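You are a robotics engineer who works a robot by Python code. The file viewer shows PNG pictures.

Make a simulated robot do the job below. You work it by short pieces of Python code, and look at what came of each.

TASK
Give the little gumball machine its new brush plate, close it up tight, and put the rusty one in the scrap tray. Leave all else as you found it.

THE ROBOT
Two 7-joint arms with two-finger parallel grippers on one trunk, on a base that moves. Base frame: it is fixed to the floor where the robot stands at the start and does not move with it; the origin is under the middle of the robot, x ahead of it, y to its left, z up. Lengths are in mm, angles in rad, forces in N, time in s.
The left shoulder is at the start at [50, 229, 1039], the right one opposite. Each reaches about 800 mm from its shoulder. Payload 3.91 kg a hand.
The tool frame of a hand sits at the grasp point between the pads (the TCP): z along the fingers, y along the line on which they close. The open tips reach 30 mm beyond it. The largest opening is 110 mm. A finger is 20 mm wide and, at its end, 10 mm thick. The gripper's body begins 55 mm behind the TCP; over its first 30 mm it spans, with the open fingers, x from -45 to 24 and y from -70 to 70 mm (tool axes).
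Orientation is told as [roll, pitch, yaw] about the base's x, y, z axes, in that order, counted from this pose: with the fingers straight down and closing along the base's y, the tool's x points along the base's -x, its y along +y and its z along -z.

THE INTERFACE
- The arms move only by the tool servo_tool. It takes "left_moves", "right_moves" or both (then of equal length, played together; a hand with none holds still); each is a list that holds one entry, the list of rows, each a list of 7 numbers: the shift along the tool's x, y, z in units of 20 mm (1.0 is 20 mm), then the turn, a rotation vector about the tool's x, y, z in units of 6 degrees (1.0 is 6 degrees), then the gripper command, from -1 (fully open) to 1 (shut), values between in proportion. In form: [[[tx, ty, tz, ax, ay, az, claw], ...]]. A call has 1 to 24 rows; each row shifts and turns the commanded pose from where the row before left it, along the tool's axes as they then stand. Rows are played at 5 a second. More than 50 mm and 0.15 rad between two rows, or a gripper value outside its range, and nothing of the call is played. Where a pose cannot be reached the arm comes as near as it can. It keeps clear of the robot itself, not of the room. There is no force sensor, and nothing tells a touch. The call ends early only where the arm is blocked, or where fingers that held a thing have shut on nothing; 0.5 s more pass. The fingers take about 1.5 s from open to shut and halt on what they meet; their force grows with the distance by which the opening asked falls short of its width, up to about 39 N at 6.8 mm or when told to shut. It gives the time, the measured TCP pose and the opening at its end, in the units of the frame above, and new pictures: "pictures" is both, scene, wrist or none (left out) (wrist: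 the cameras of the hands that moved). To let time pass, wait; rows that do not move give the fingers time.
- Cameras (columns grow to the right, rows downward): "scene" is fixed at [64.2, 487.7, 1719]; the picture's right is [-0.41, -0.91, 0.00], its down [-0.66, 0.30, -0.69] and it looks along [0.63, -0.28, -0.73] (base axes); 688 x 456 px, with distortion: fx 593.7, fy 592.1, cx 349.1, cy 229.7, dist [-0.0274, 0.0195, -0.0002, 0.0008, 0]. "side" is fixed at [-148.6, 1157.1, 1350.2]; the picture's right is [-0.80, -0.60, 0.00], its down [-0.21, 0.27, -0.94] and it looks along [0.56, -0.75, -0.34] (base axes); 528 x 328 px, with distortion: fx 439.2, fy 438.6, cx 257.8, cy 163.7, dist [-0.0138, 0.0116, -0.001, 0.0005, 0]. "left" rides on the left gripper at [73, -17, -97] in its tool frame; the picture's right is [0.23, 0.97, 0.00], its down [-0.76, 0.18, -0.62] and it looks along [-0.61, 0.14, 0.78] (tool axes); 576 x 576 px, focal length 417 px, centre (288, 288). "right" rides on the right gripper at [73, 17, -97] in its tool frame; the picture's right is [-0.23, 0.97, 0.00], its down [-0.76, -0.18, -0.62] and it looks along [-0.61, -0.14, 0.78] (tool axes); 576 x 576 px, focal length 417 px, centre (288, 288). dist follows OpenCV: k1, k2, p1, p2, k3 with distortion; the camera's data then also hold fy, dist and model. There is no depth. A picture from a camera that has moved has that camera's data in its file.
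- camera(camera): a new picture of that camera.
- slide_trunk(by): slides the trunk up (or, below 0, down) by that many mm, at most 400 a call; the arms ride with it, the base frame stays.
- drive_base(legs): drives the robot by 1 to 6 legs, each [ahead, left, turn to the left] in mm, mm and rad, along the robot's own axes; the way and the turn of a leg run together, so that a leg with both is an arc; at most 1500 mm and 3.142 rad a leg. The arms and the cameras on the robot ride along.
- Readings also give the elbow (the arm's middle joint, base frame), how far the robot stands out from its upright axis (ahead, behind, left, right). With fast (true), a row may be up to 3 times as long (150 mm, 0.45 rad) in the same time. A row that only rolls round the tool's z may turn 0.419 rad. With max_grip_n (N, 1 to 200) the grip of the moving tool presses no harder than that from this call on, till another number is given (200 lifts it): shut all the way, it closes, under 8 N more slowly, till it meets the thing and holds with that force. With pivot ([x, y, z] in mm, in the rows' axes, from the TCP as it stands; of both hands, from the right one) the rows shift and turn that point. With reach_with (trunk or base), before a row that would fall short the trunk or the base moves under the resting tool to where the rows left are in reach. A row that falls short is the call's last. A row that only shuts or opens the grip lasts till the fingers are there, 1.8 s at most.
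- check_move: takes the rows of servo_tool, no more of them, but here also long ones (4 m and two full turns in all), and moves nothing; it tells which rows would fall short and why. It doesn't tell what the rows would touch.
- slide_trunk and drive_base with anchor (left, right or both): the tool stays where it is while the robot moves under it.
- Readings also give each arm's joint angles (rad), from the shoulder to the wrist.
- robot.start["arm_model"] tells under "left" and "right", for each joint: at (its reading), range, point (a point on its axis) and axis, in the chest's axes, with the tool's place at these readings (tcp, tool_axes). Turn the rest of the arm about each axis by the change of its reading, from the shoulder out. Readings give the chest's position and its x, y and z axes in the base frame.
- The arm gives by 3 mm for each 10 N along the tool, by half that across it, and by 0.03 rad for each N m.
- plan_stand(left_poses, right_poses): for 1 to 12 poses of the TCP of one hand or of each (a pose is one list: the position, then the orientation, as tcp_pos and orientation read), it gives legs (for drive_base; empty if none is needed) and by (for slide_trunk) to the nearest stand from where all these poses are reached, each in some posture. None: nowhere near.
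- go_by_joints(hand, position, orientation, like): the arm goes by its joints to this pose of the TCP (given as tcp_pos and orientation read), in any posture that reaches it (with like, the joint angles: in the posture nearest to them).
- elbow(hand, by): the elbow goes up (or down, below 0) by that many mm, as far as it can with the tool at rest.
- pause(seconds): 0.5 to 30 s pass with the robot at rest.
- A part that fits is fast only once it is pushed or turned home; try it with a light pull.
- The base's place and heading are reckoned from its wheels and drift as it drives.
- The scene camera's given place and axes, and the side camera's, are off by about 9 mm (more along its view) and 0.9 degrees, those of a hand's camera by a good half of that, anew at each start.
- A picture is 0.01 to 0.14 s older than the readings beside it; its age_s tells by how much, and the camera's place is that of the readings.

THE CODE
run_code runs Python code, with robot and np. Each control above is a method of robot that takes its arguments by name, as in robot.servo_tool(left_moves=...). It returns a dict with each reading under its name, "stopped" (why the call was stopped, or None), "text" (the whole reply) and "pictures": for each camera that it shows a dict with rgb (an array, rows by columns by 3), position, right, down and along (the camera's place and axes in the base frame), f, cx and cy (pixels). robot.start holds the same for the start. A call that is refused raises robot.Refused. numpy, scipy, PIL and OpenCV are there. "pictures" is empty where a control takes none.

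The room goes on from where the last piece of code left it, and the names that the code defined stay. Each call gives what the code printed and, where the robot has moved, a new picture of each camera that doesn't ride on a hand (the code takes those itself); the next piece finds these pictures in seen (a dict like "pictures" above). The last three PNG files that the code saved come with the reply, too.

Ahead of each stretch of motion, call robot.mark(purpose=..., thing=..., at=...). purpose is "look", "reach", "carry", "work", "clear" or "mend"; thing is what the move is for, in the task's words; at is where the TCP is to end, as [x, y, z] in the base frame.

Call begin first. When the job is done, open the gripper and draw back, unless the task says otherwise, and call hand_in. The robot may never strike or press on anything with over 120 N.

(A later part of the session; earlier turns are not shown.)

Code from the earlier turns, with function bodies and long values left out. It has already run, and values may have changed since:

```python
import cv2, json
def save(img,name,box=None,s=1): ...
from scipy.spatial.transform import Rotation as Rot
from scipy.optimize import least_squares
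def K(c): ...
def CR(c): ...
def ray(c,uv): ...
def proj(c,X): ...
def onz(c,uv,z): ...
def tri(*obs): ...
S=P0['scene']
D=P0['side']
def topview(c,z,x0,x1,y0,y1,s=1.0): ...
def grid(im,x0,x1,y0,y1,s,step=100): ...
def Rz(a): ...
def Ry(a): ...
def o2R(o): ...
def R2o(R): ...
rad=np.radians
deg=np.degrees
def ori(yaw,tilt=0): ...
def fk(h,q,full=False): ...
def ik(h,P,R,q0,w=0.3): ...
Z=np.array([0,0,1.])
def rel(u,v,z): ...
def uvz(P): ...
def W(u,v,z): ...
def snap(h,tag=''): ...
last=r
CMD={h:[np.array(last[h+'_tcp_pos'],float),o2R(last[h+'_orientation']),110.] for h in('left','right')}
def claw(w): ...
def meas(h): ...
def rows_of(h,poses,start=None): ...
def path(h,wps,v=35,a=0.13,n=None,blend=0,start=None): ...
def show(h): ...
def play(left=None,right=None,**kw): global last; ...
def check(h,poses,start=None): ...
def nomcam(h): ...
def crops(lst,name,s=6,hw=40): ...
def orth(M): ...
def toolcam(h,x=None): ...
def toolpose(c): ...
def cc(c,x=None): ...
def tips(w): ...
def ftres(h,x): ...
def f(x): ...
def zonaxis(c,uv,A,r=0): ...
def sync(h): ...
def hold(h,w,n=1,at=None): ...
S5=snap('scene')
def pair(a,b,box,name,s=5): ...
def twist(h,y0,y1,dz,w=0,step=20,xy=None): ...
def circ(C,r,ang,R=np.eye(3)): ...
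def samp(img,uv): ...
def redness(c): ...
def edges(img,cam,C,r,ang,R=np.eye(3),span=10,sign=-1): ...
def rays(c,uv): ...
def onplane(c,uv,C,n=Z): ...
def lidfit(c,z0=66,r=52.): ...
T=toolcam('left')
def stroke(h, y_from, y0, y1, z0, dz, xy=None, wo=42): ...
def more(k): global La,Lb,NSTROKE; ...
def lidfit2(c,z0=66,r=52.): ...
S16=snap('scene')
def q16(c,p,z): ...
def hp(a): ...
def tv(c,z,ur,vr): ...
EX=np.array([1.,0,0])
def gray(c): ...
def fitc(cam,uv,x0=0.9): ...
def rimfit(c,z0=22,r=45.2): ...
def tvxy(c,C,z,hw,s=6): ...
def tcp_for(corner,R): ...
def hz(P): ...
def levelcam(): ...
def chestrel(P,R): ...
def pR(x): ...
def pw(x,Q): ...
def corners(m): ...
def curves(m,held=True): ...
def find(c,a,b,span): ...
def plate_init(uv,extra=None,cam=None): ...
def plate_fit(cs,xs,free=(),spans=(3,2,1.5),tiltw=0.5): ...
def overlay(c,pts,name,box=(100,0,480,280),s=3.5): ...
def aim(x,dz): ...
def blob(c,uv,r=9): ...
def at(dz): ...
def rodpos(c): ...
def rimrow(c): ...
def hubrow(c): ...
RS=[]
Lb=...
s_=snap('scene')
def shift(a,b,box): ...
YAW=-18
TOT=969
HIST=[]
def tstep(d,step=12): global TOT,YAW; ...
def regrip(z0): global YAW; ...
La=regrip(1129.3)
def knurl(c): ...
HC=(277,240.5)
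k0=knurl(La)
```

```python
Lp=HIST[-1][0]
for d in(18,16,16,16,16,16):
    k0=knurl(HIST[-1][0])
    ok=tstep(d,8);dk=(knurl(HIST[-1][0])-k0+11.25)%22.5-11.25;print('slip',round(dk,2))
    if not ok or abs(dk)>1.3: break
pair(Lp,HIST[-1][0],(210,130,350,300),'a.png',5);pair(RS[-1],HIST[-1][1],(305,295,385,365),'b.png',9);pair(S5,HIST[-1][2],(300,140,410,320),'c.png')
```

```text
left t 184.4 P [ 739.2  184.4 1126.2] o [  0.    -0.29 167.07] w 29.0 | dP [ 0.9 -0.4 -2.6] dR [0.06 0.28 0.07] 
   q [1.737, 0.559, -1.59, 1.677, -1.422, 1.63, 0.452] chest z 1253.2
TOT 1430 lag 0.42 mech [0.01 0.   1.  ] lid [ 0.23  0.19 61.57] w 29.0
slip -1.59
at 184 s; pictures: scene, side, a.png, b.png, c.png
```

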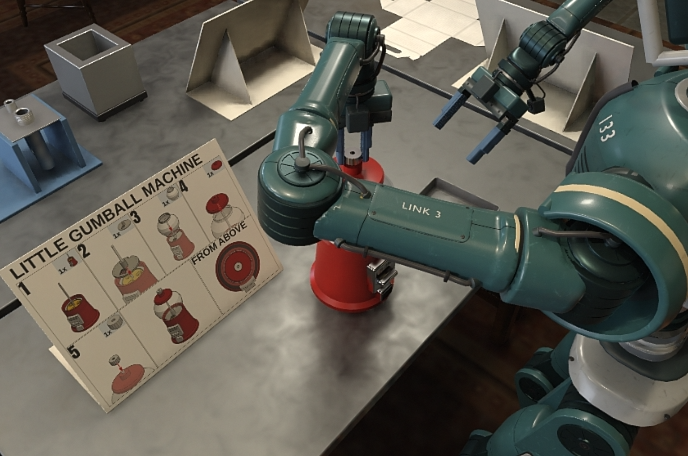

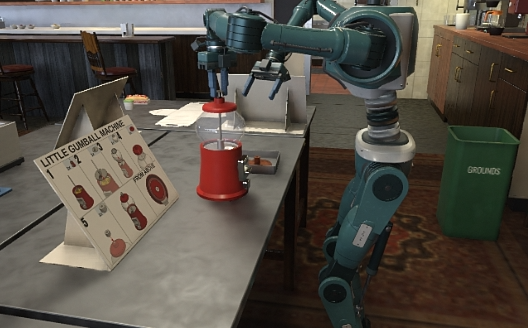

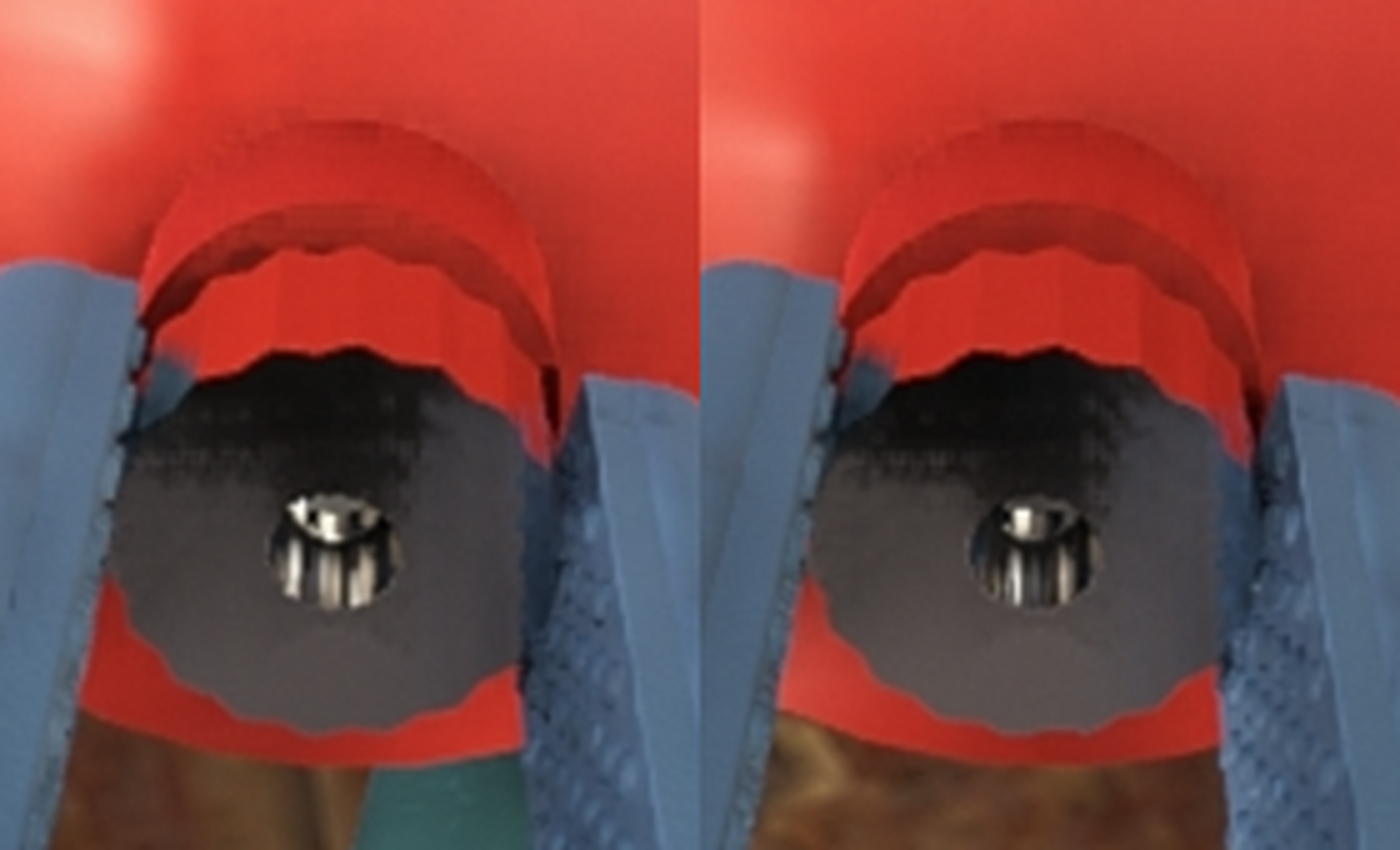

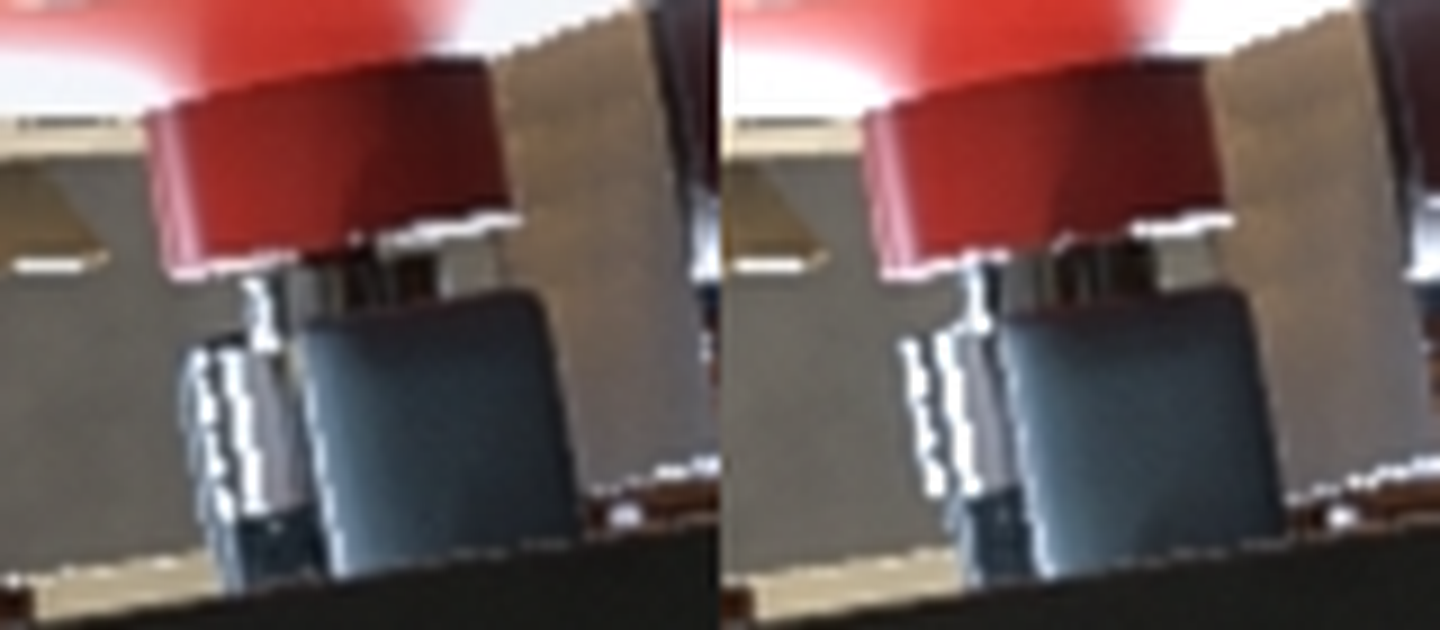

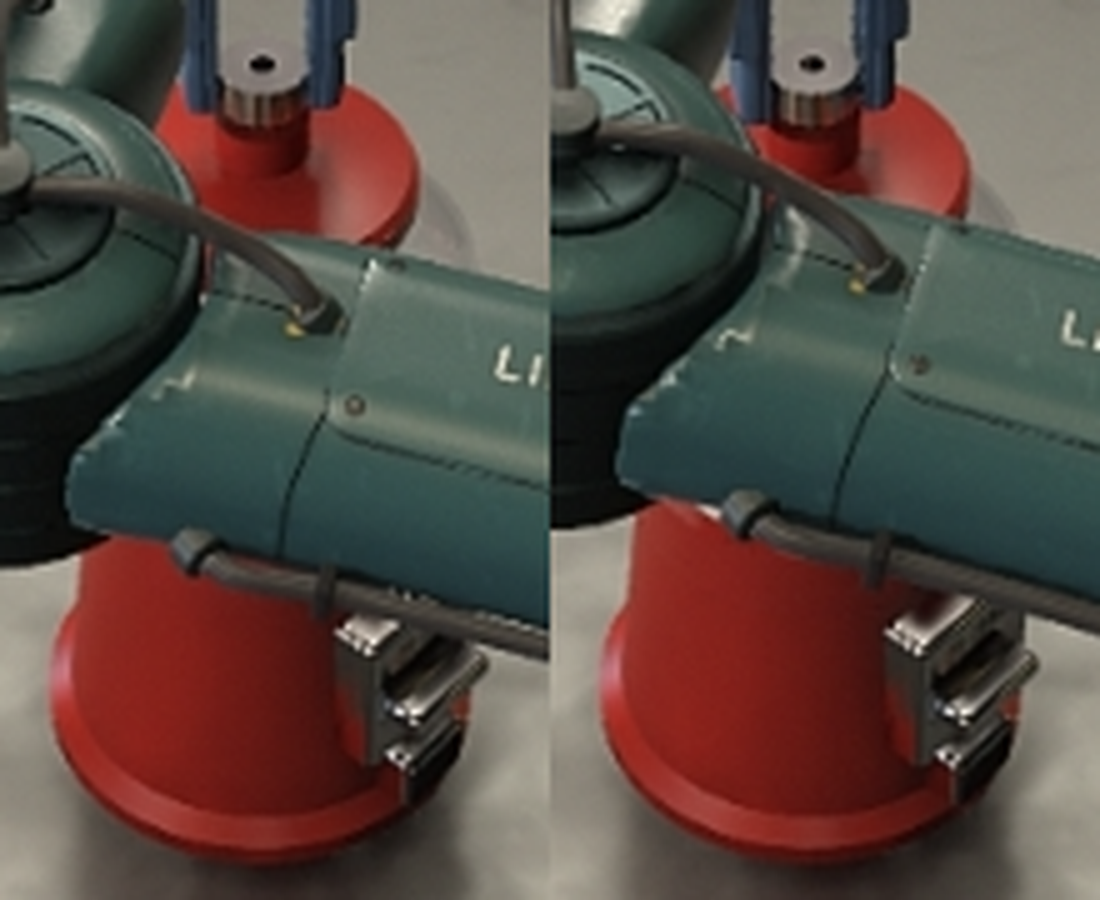

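```python
def knurl(c):
    C=onplane(T,[HC],[0.7,0,0],EX)[0];ang=np.arange(-45,45,1.);a=c['rgb'].astype(float)
    e,g=edges(a[...,0]-a[...,1],T,C,14.6,ang,span=4,sign=1);r=np.linalg.norm(onplane(T,e,C)-C,axis=1);r=r-np.polyval(np.polyfit(ang,r,2),ang)
    return deg(np.angle((r*np.exp(1j*16*rad(ang))).sum()))/16
print([round(knurl(c),2) for c in [La]+[h[0] for h in HIST[-4:]]])
Lp=HIST[-1][0];k0=knurl(Lp)
for d in(14,14,14,14):
    tstep(d,7);dk=(knurl(HIST[-1][0])-k0+11.25)%22.5-11.25;print('slip',round(dk,2))
    lag=deg(Rot.from_matrix(meas('left')[1]@CMD['left'][1].T).as_rotvec())[2]+0.35
    if last['stopped'] or lag>0.7 or abs(dk)>1.5 or np.hypot(*shift(S5,HIST[-1][2],(366,270,398,300))[:2])>0.4: break
pair(Lp,HIST[-1][0],(210,130,350,300),'a.png',5);pair(RS[-1],HIST[-1][1],(305,295,385,365),'b.png',9);pair(S5,HIST[-1][2],(300,140,410,320),'c.png')
```

```text
[np.float64(-8.03), np.float64(-6.93), np.float64(-6.62), np.float64(-6.63), np.float64(-6.8)]
left t 185.4 P [ 739.2  184.5 1126.2] o [ -0.11  -0.23 152.98] w 29.0 | dP [ 0.9  -0.3  -2.55] dR [ 0.21  0.15 -0.02] 
   q [1.726, 0.56, -1.576, 1.677, -1.433, 1.639, 0.209] chest z 1253.1
TOT 1444 lag 0.33 mech [0.01 0.02 0.99] lid [ 0.33  0.26 61.61] w 29.0
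slip -0.16
left t 186.7 P [ 739.3  184.7 1126.2] o [  0.    -0.17 139.06] w 29.0 | dP [ 1.  -0.1 -2.5] dR [0.11 0.13 0.06] 
   q [1.724, 0.56, -1.576, 1.677, -1.433, 1.637, -0.035] chest z 1253.6
TOT 1458 lag 0.41 mech [0.01 0.01 0.99] lid [ 0.34  0.21 61.62] w 29.0
slip -0.32
left t 187.7 P [ 739.8  184.5 1125.7] o [  0.11   0.29 125.19] w 28.8 | dP [ 1.5  -0.3  -2.95] dR [-0.3  -0.07  0.19] 
   q [1.71, 0.564, -1.559, 1.679, -1.44, 1.641, -0.278] chest z 1253.3
TOT 1472 lag 0.54 mech [0.01 0.01 1.  ] lid [-1.09  0.1  61.81] w 28.8
slip -8.9
at 188 s; pictures: scene, side, a.png, b.png, c.png
```

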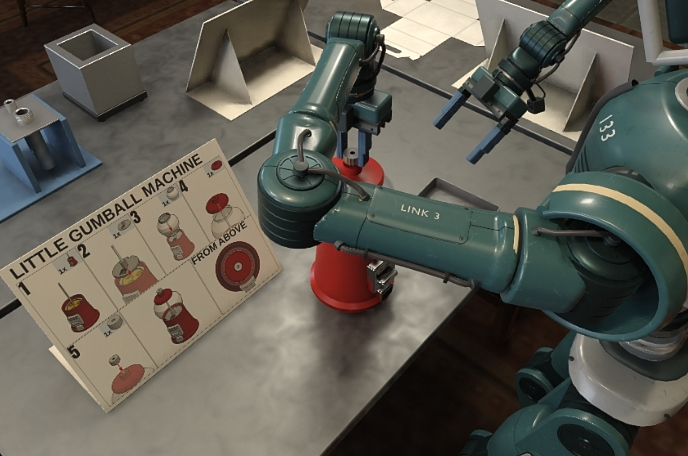

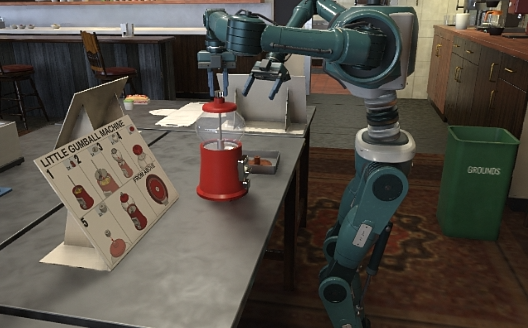

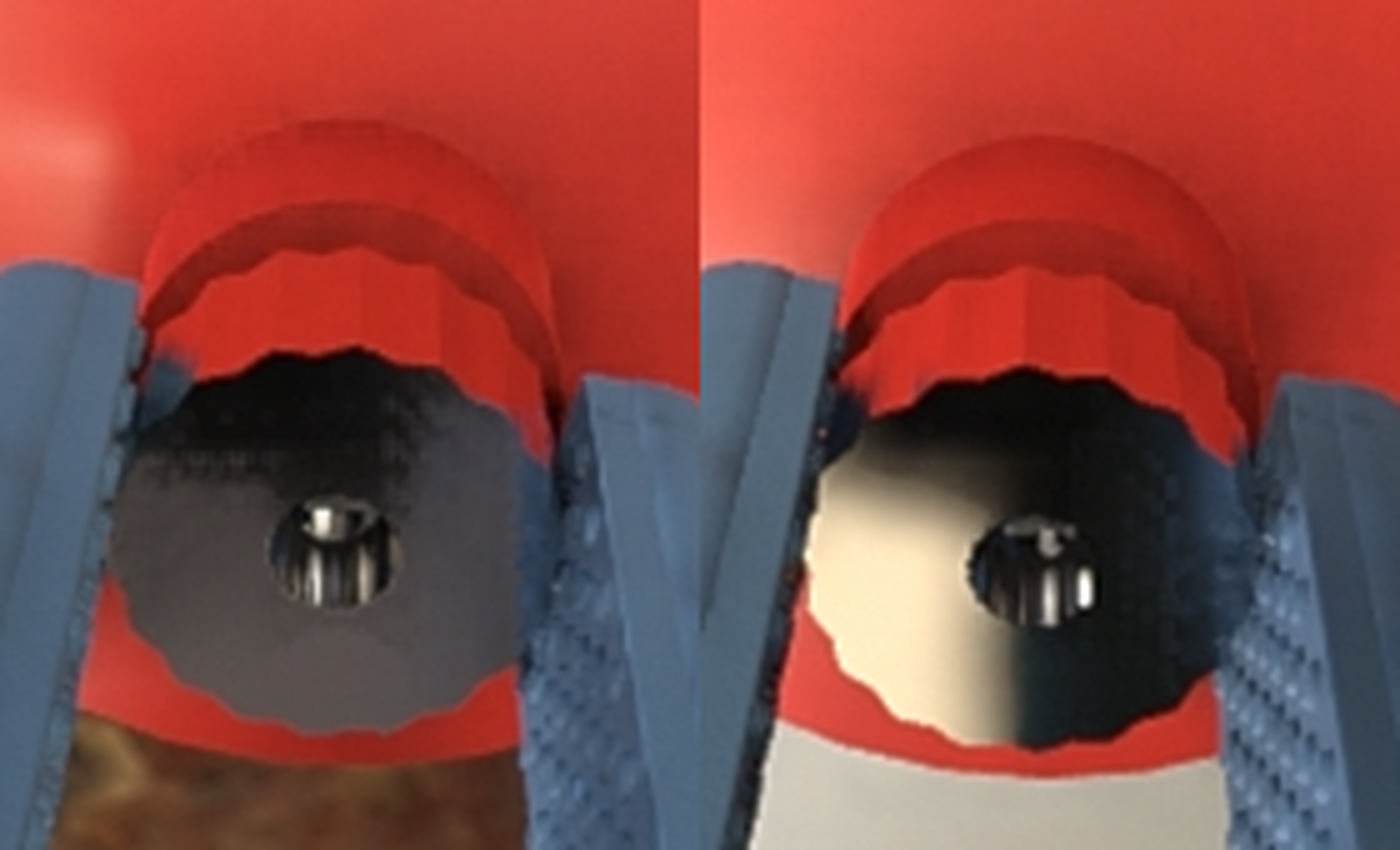

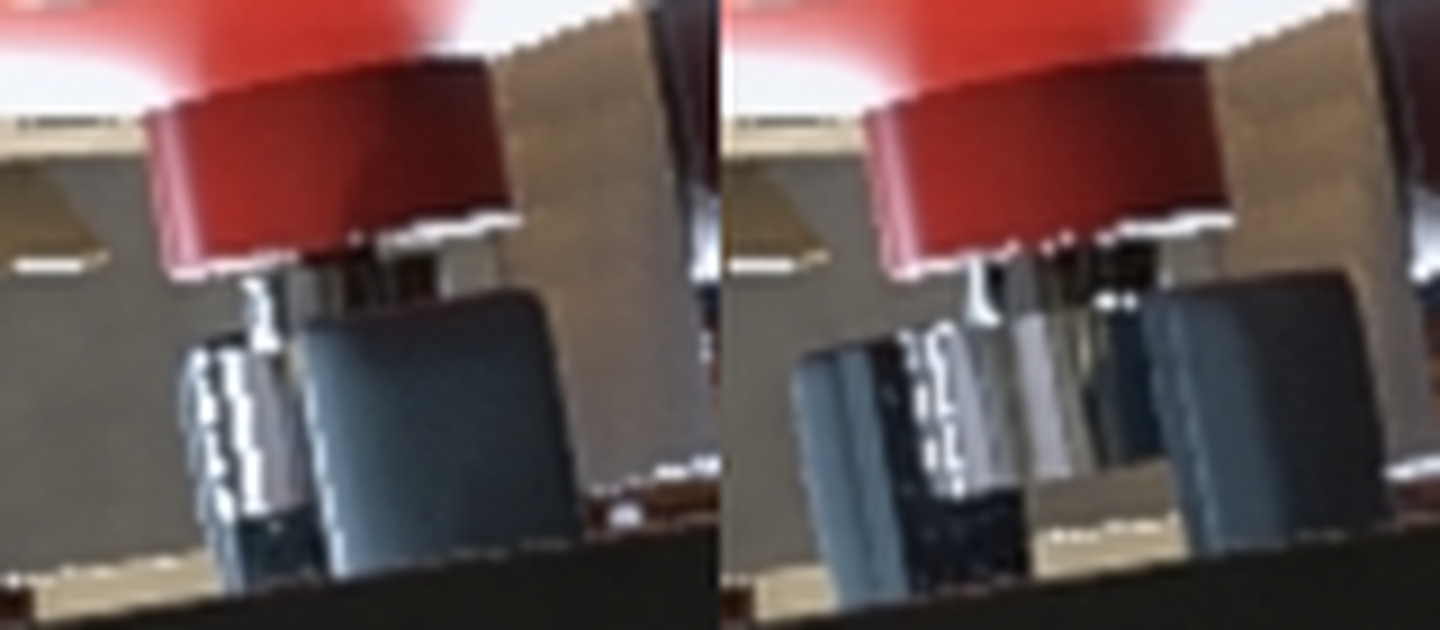

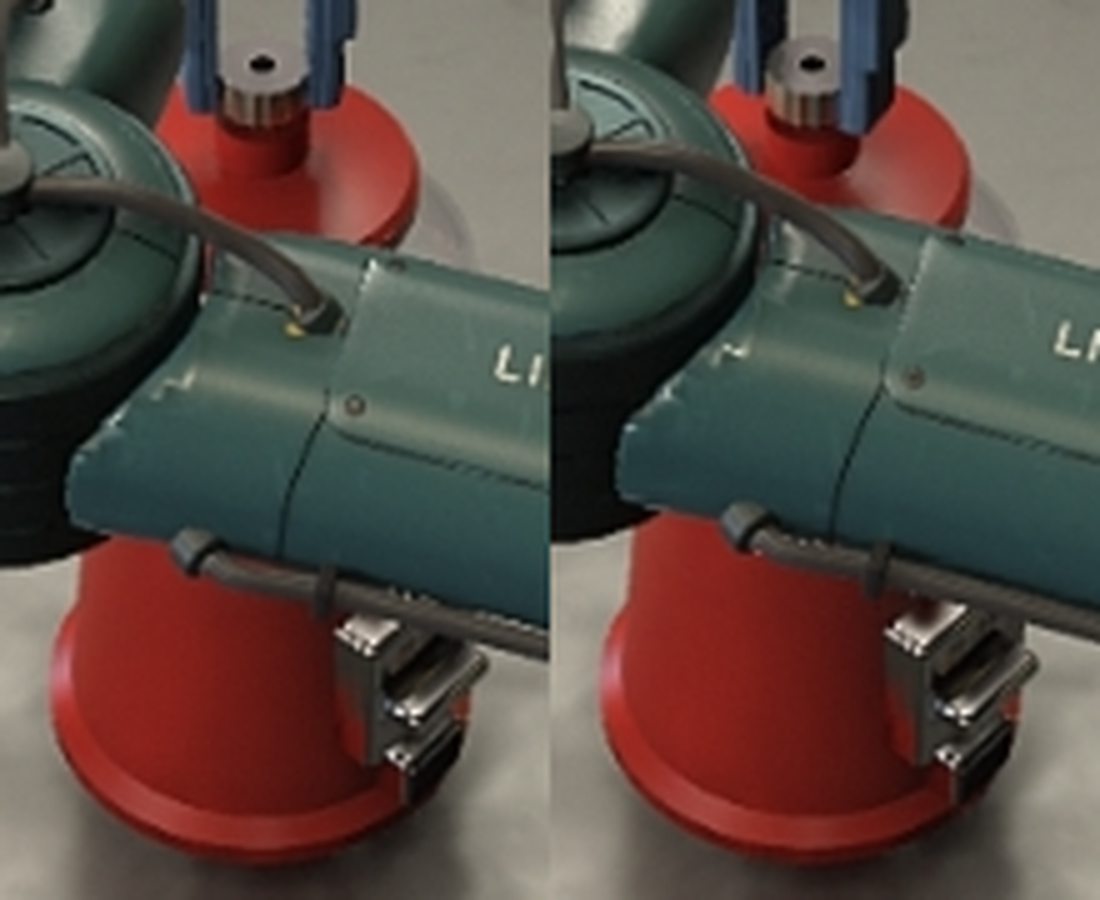

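```python
Lp=HIST[-1][0];HC=(277,244);k0=knurl(Lp)
tstep(10,4);print('slip',(knurl(HIST[-1][0])-k0+16)%22.5-16)
pair(Lp,HIST[-1][0],(210,130,350,300),'a.png',5);pair(HIST[-2][1],HIST[-1][1],(305,295,385,365),'b.png',9)
```

```text
left t 188.7 P [ 739.5  185.  1125.7] o [  0.17   0.23 115.62] w 28.5 | dP [ 1.2   0.2  -2.91] dR [-0.28  0.06  0.62] 
   q [1.703, 0.562, -1.55, 1.676, -1.443, 1.648, -0.447] chest z 1253.3
TOT 1482 lag 0.97 mech [0.01 0.01 0.99] lid [-0.42 -0.   61.75] w 28.5
slip -5.871124325691866
at 189 s; pictures: scene, side, a.png, b.png
```

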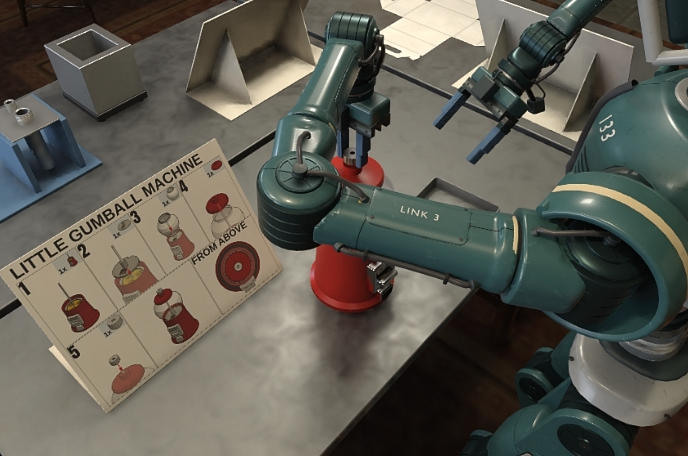

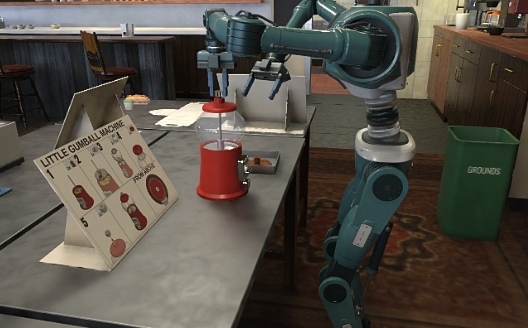

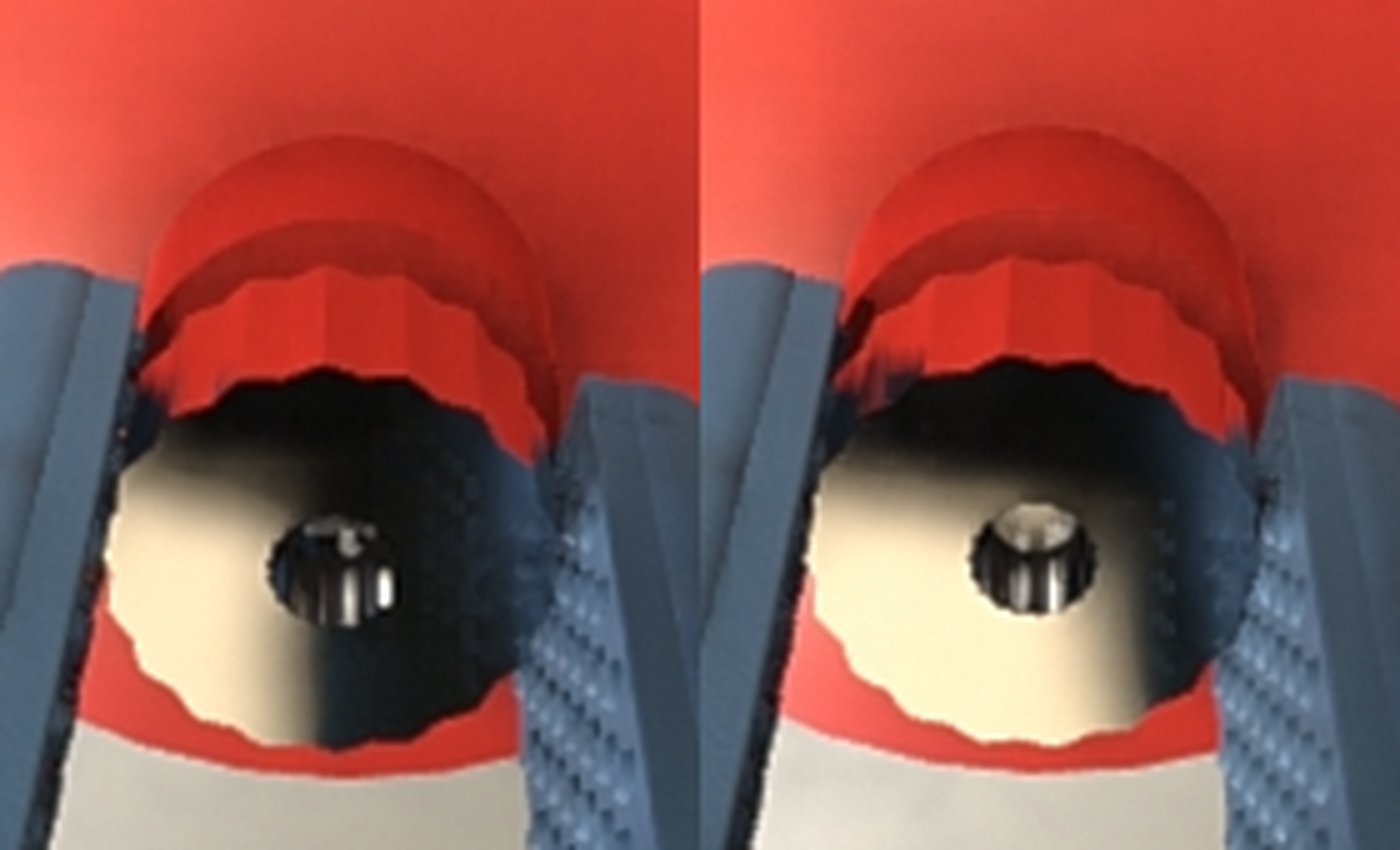

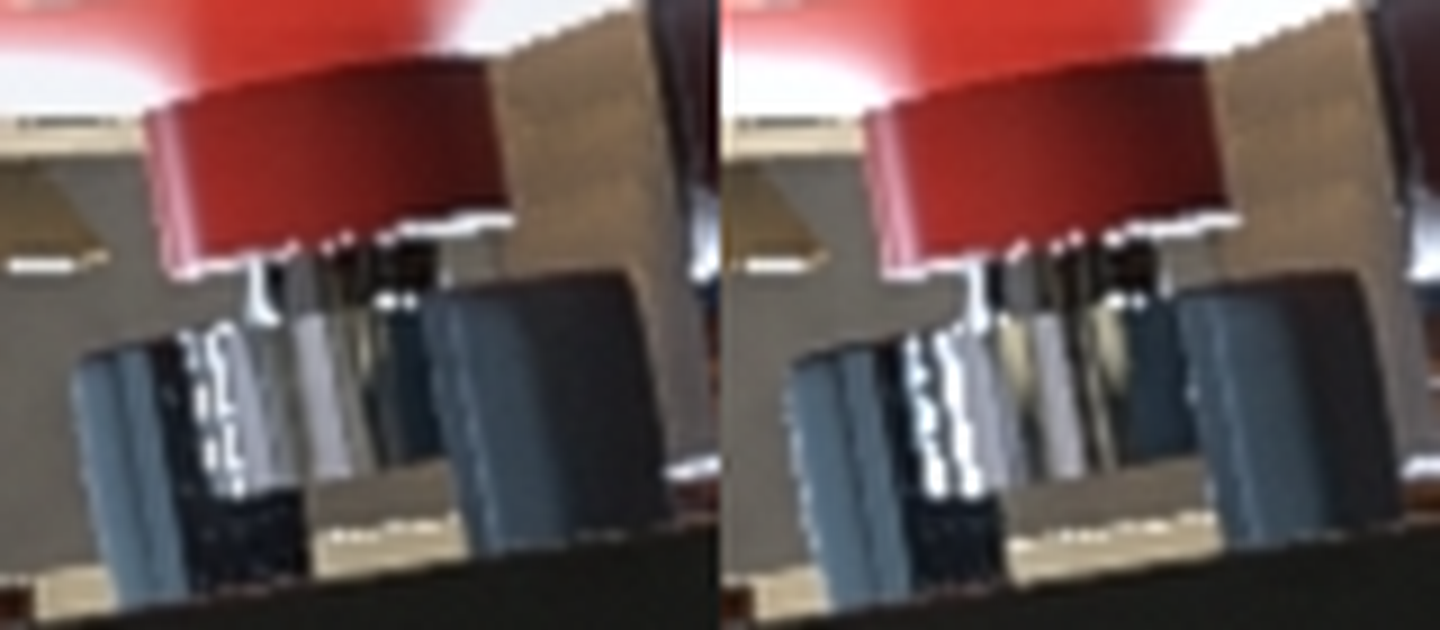

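```python
Lp=HIST[-1][0];HC=(277,242);k0=knurl(Lp)
tstep(10,4);print('slip',(knurl(HIST[-1][0])-k0+16)%22.5-16)
pair(Lp,HIST[-1][0],(210,130,350,300),'a.png',5);pair(HIST[-2][1],HIST[-1][1],(305,295,385,365),'b.png',9)
```

```text
left t 189.7 P [ 739.6  184.6 1125.7] o [  0.23   0.23 105.48] w 28.4 | dP [ 1.3  -0.2  -2.88] dR [-0.28  0.16  0.48] 
   q [1.698, 0.562, -1.541, 1.676, -1.447, 1.655, -0.62] chest z 1253.3
TOT 1492 lag 0.83 mech [0.01 0.01 1.  ] lid [-0.7  -0.01 61.79] w 28.4
slip -2.204550642643639
at 190 s; pictures: scene, side, a.png, b.png
```

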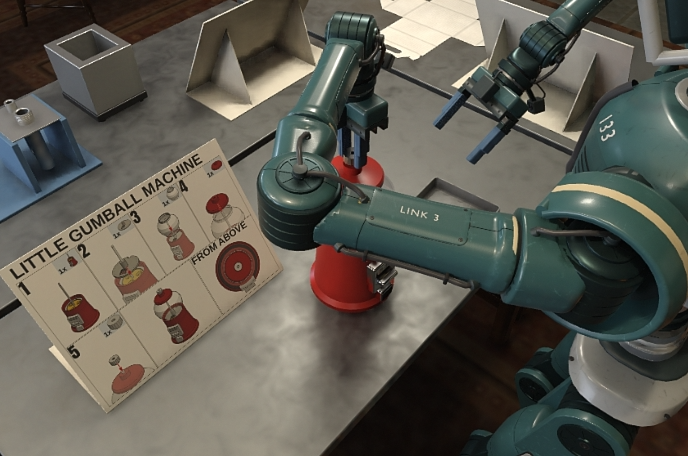

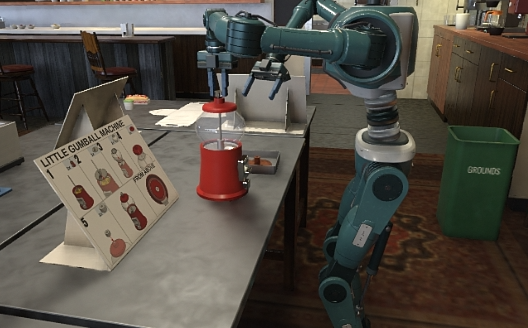

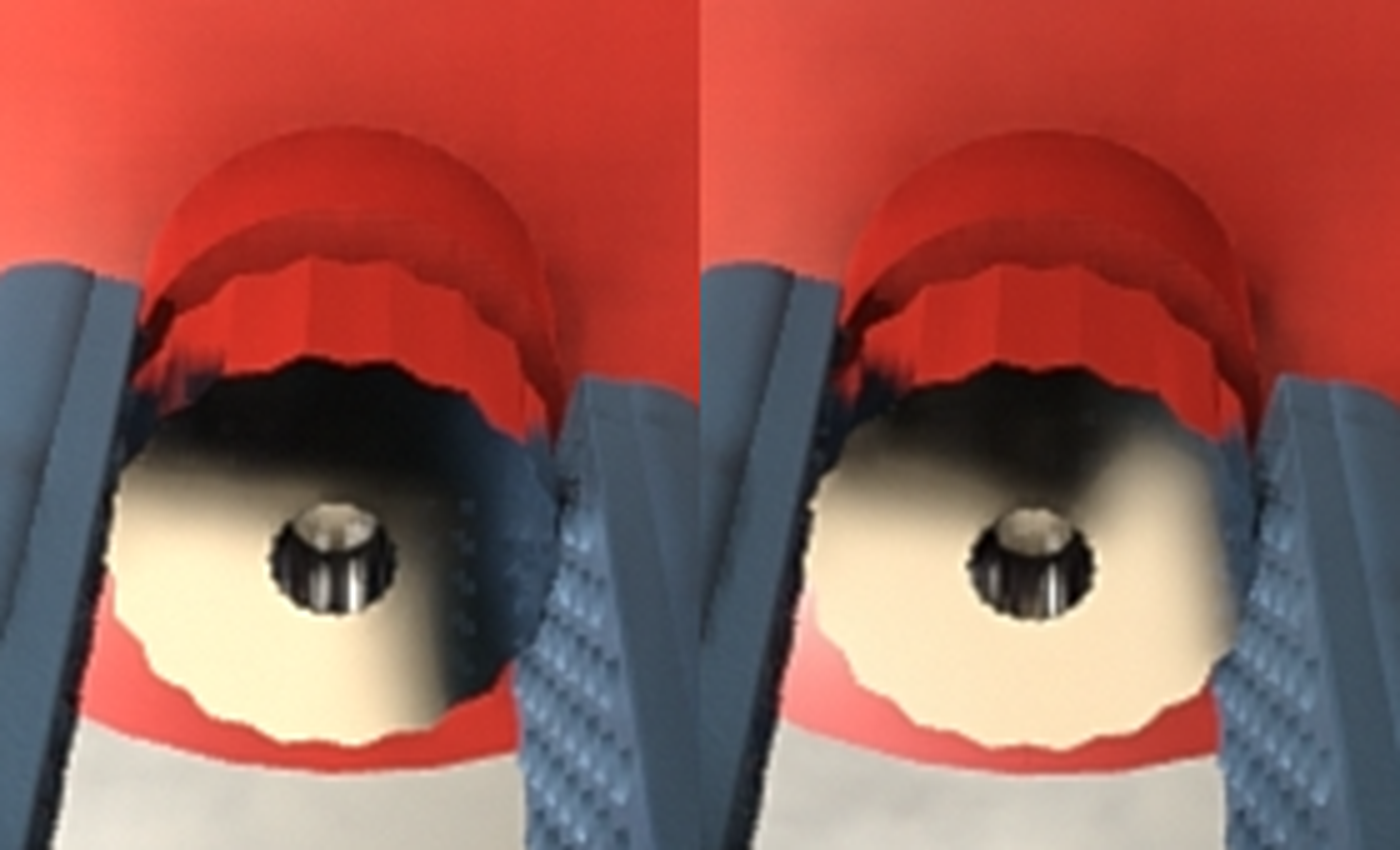

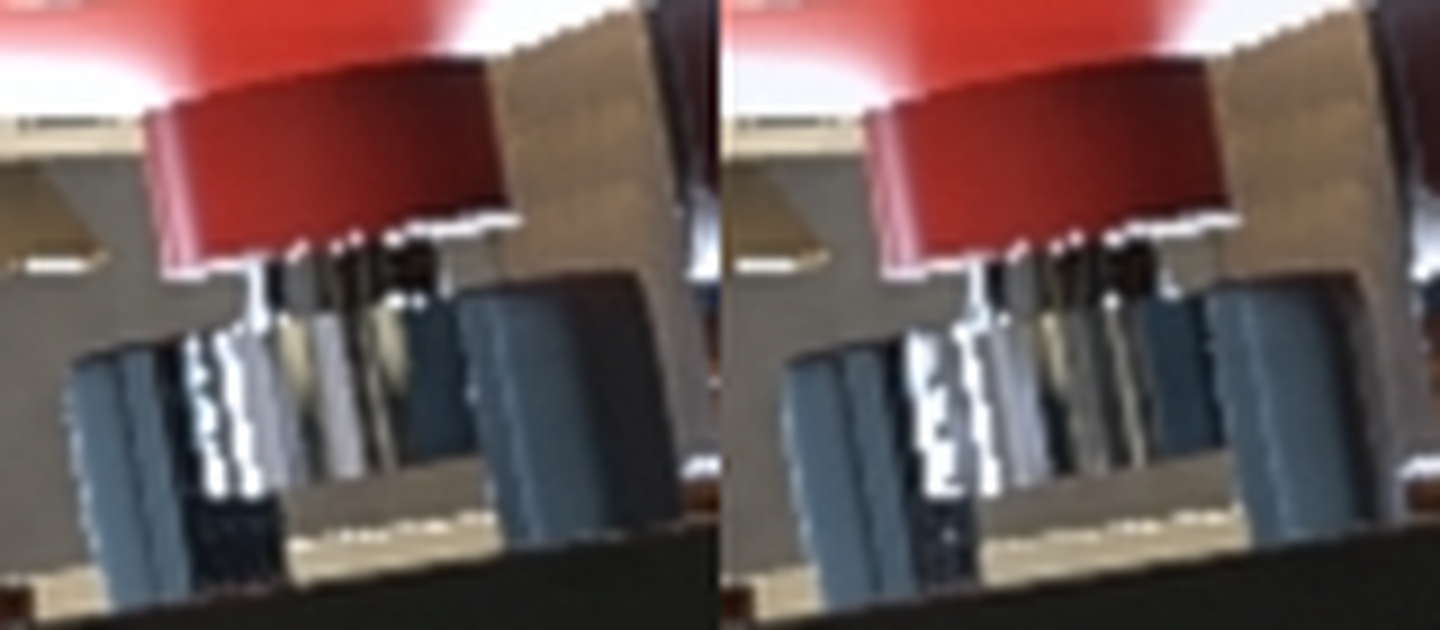

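```python
def holec(c):
    g=gray(c);best=None
    e,gm=edges(g,T,onplane(T,[HC],[0.7,0,0],EX)[0],4.2,np.arange(90,271,10),span=5,sign=0)
    z=onplane(T,[HC],[0.7,0,0],EX)[0,2];Q=onplane(T,e,[0,0,z])
    s=least_squares(lambda x:np.linalg.norm(Q[:,:2]-x,axis=1)-4.2,[0.7,0],loss='cauchy',f_scale=0.2)
    return tuple(proj(T,[[*s.x,z]])[0])
HC=holec(HIST[-1][0]);print(HC)
for i in range(2):
    Lp=HIST[-1][0];k0=knurl(Lp)
    tstep(12,5);HC=holec(HIST[-1][0]);sl=(knurl(HIST[-1][0])-k0+17)%22.5-17;print('slip',sl,HC)
    if sl<-10.5 or last['stopped'] or np.hypot(*shift(S5,HIST[-1][2],(366,270,398,300))[:2])>0.4: break
pair(Lp,HIST[-1][0],(210,130,350,300),'a.png',5);pair(HIST[-2][1],HIST[-1][1],(305,295,385,365),'b.png',9)
```

```text
(np.float64(276.46667457042), np.float64(243.07206186521785))
left t 190.7 P [ 739.5  184.4 1125.7] o [ 0.29  0.34 93.68] w 28.8 | dP [ 1.2  -0.4  -2.83] dR [-0.36  0.27  0.68] 
   q [1.689, 0.559, -1.531, 1.674, -1.452, 1.663, -0.827] chest z 1253.3
TOT 1504 lag 1.03 mech [ 0.02 -0.    1.  ] lid [-0.72  0.02 62.08] w 28.8
slip -5.200816564188322 (np.float64(276.62175741910403), np.float64(243.0180681036193))
left t 191.7 P [ 739.4  184.7 1125.8] o [ 0.29  0.06 81.76] w 28.8 | dP [ 1.1  -0.1  -2.69] dR [-0.01  0.29  0.76] 
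   q [1.693, 0.559, -1.538, 1.674, -1.454, 1.66, -1.033] chest z 1254.4
TOT 1516 lag 1.11 mech [0.01 0.01 1.  ] lid [-0.42 -0.07 62.21] w 28.8
slip -15.053966224182005 (np.float64(276.7491536269828), np.float64(242.26675102585563))
at 192 s; pictures: scene, side, a.png, b.png
```

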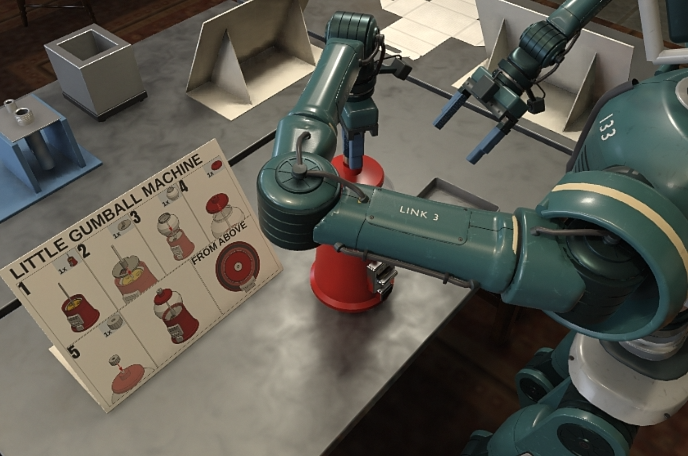

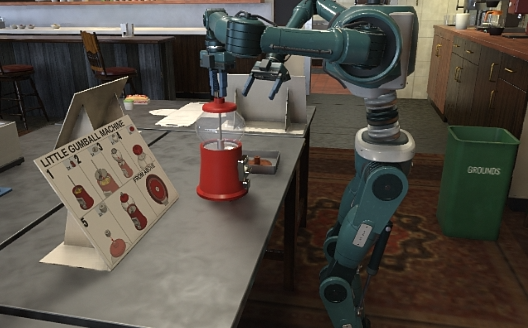

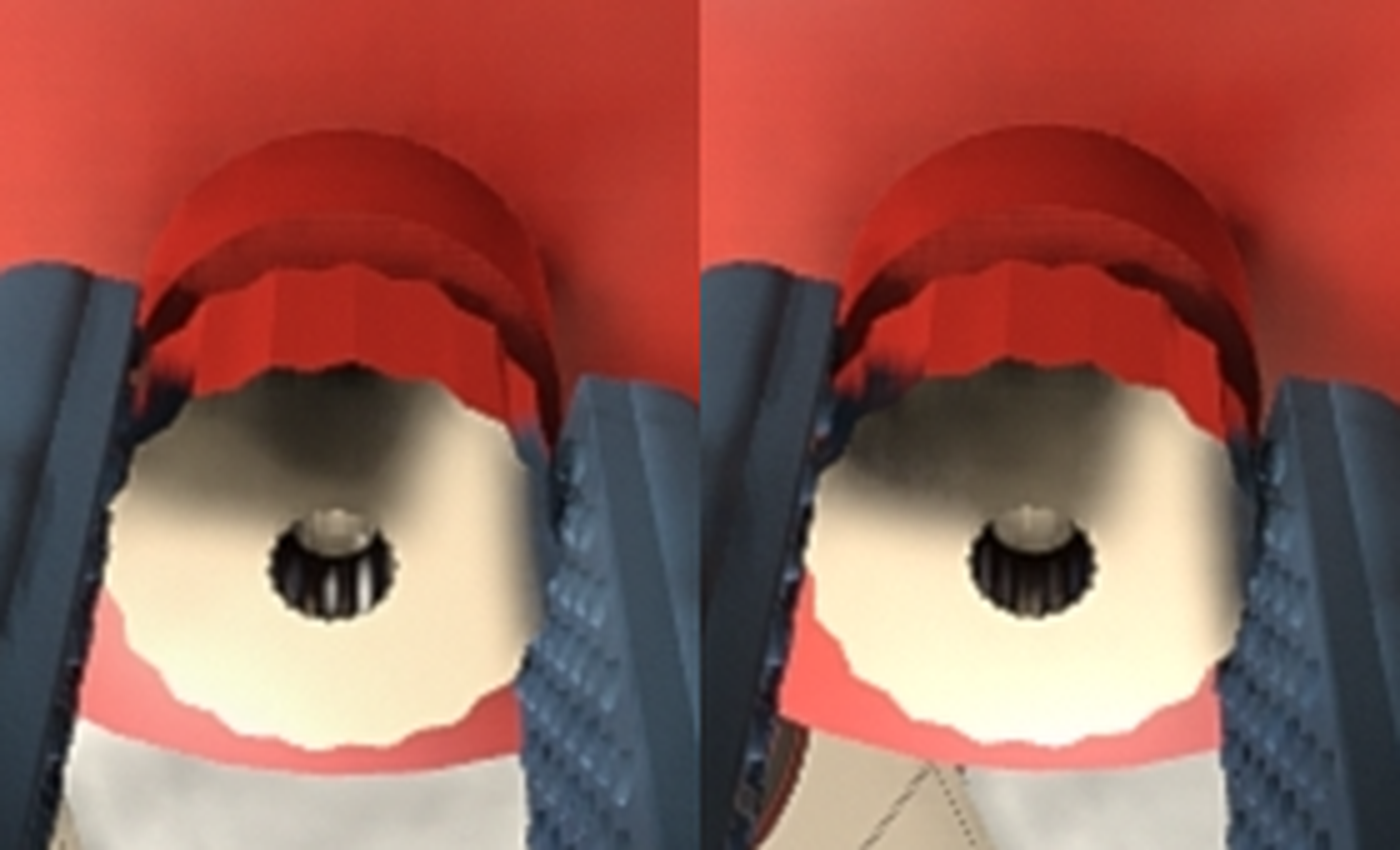

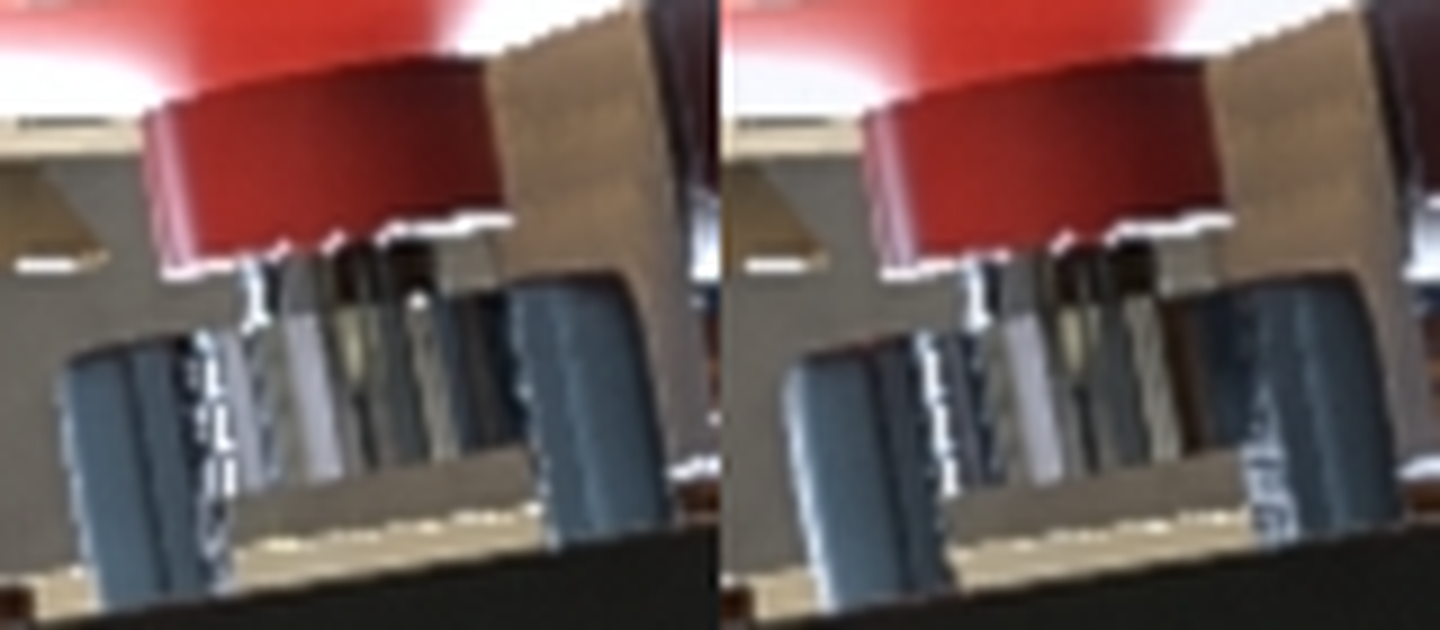

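```python
END=W(620,30,1210)
robot.mark(purpose='clear',thing='top nut of the gumball machine',at=END.round().tolist())
Pn=CMD['left'][0].copy();On=ori(YAW)
p=hold('left',50,1);p+=path('left',[(Pn+65*Z,On,70),(END,On,110)],v=32,blend=0.8,start=p[-1]);check('left',p)
play(left=p)
Rf=snap('right');Sf=snap('scene');Df=snap('side')
save(Rf['rgb'][::-1,::-1],'a.png',(110,190,390,510),3.5);pair(D,Df,(180,75,295,210),'b.png',6);pair(S,Sf,(295,130,515,320),'c.png',3.4)
print(shift(S,Sf,(20,270,130,400)),shift(D,Df,(195,160,255,205)),shift(S16,Sf,(400,175,440,215)))
```

```text
every row is in reach
left t 194.7 P [ 550.   289.6 1209. ] o [ 0.06 -0.06 80.67] w 108.3 | dP [ 0.77  0.39 -1.  ] dR [ 0.07  0.05 -0.33] 
   q [1.862, 1.216, -1.372, 2.121, -1.22, 1.913, -1.201] chest z 1251.7
[ 0. -0.  1.] [-0.02  0.    0.97] [-0.01 -0.04  0.94]
at 195 s; pictures: scene, side, a.png, b.png, c.png
```

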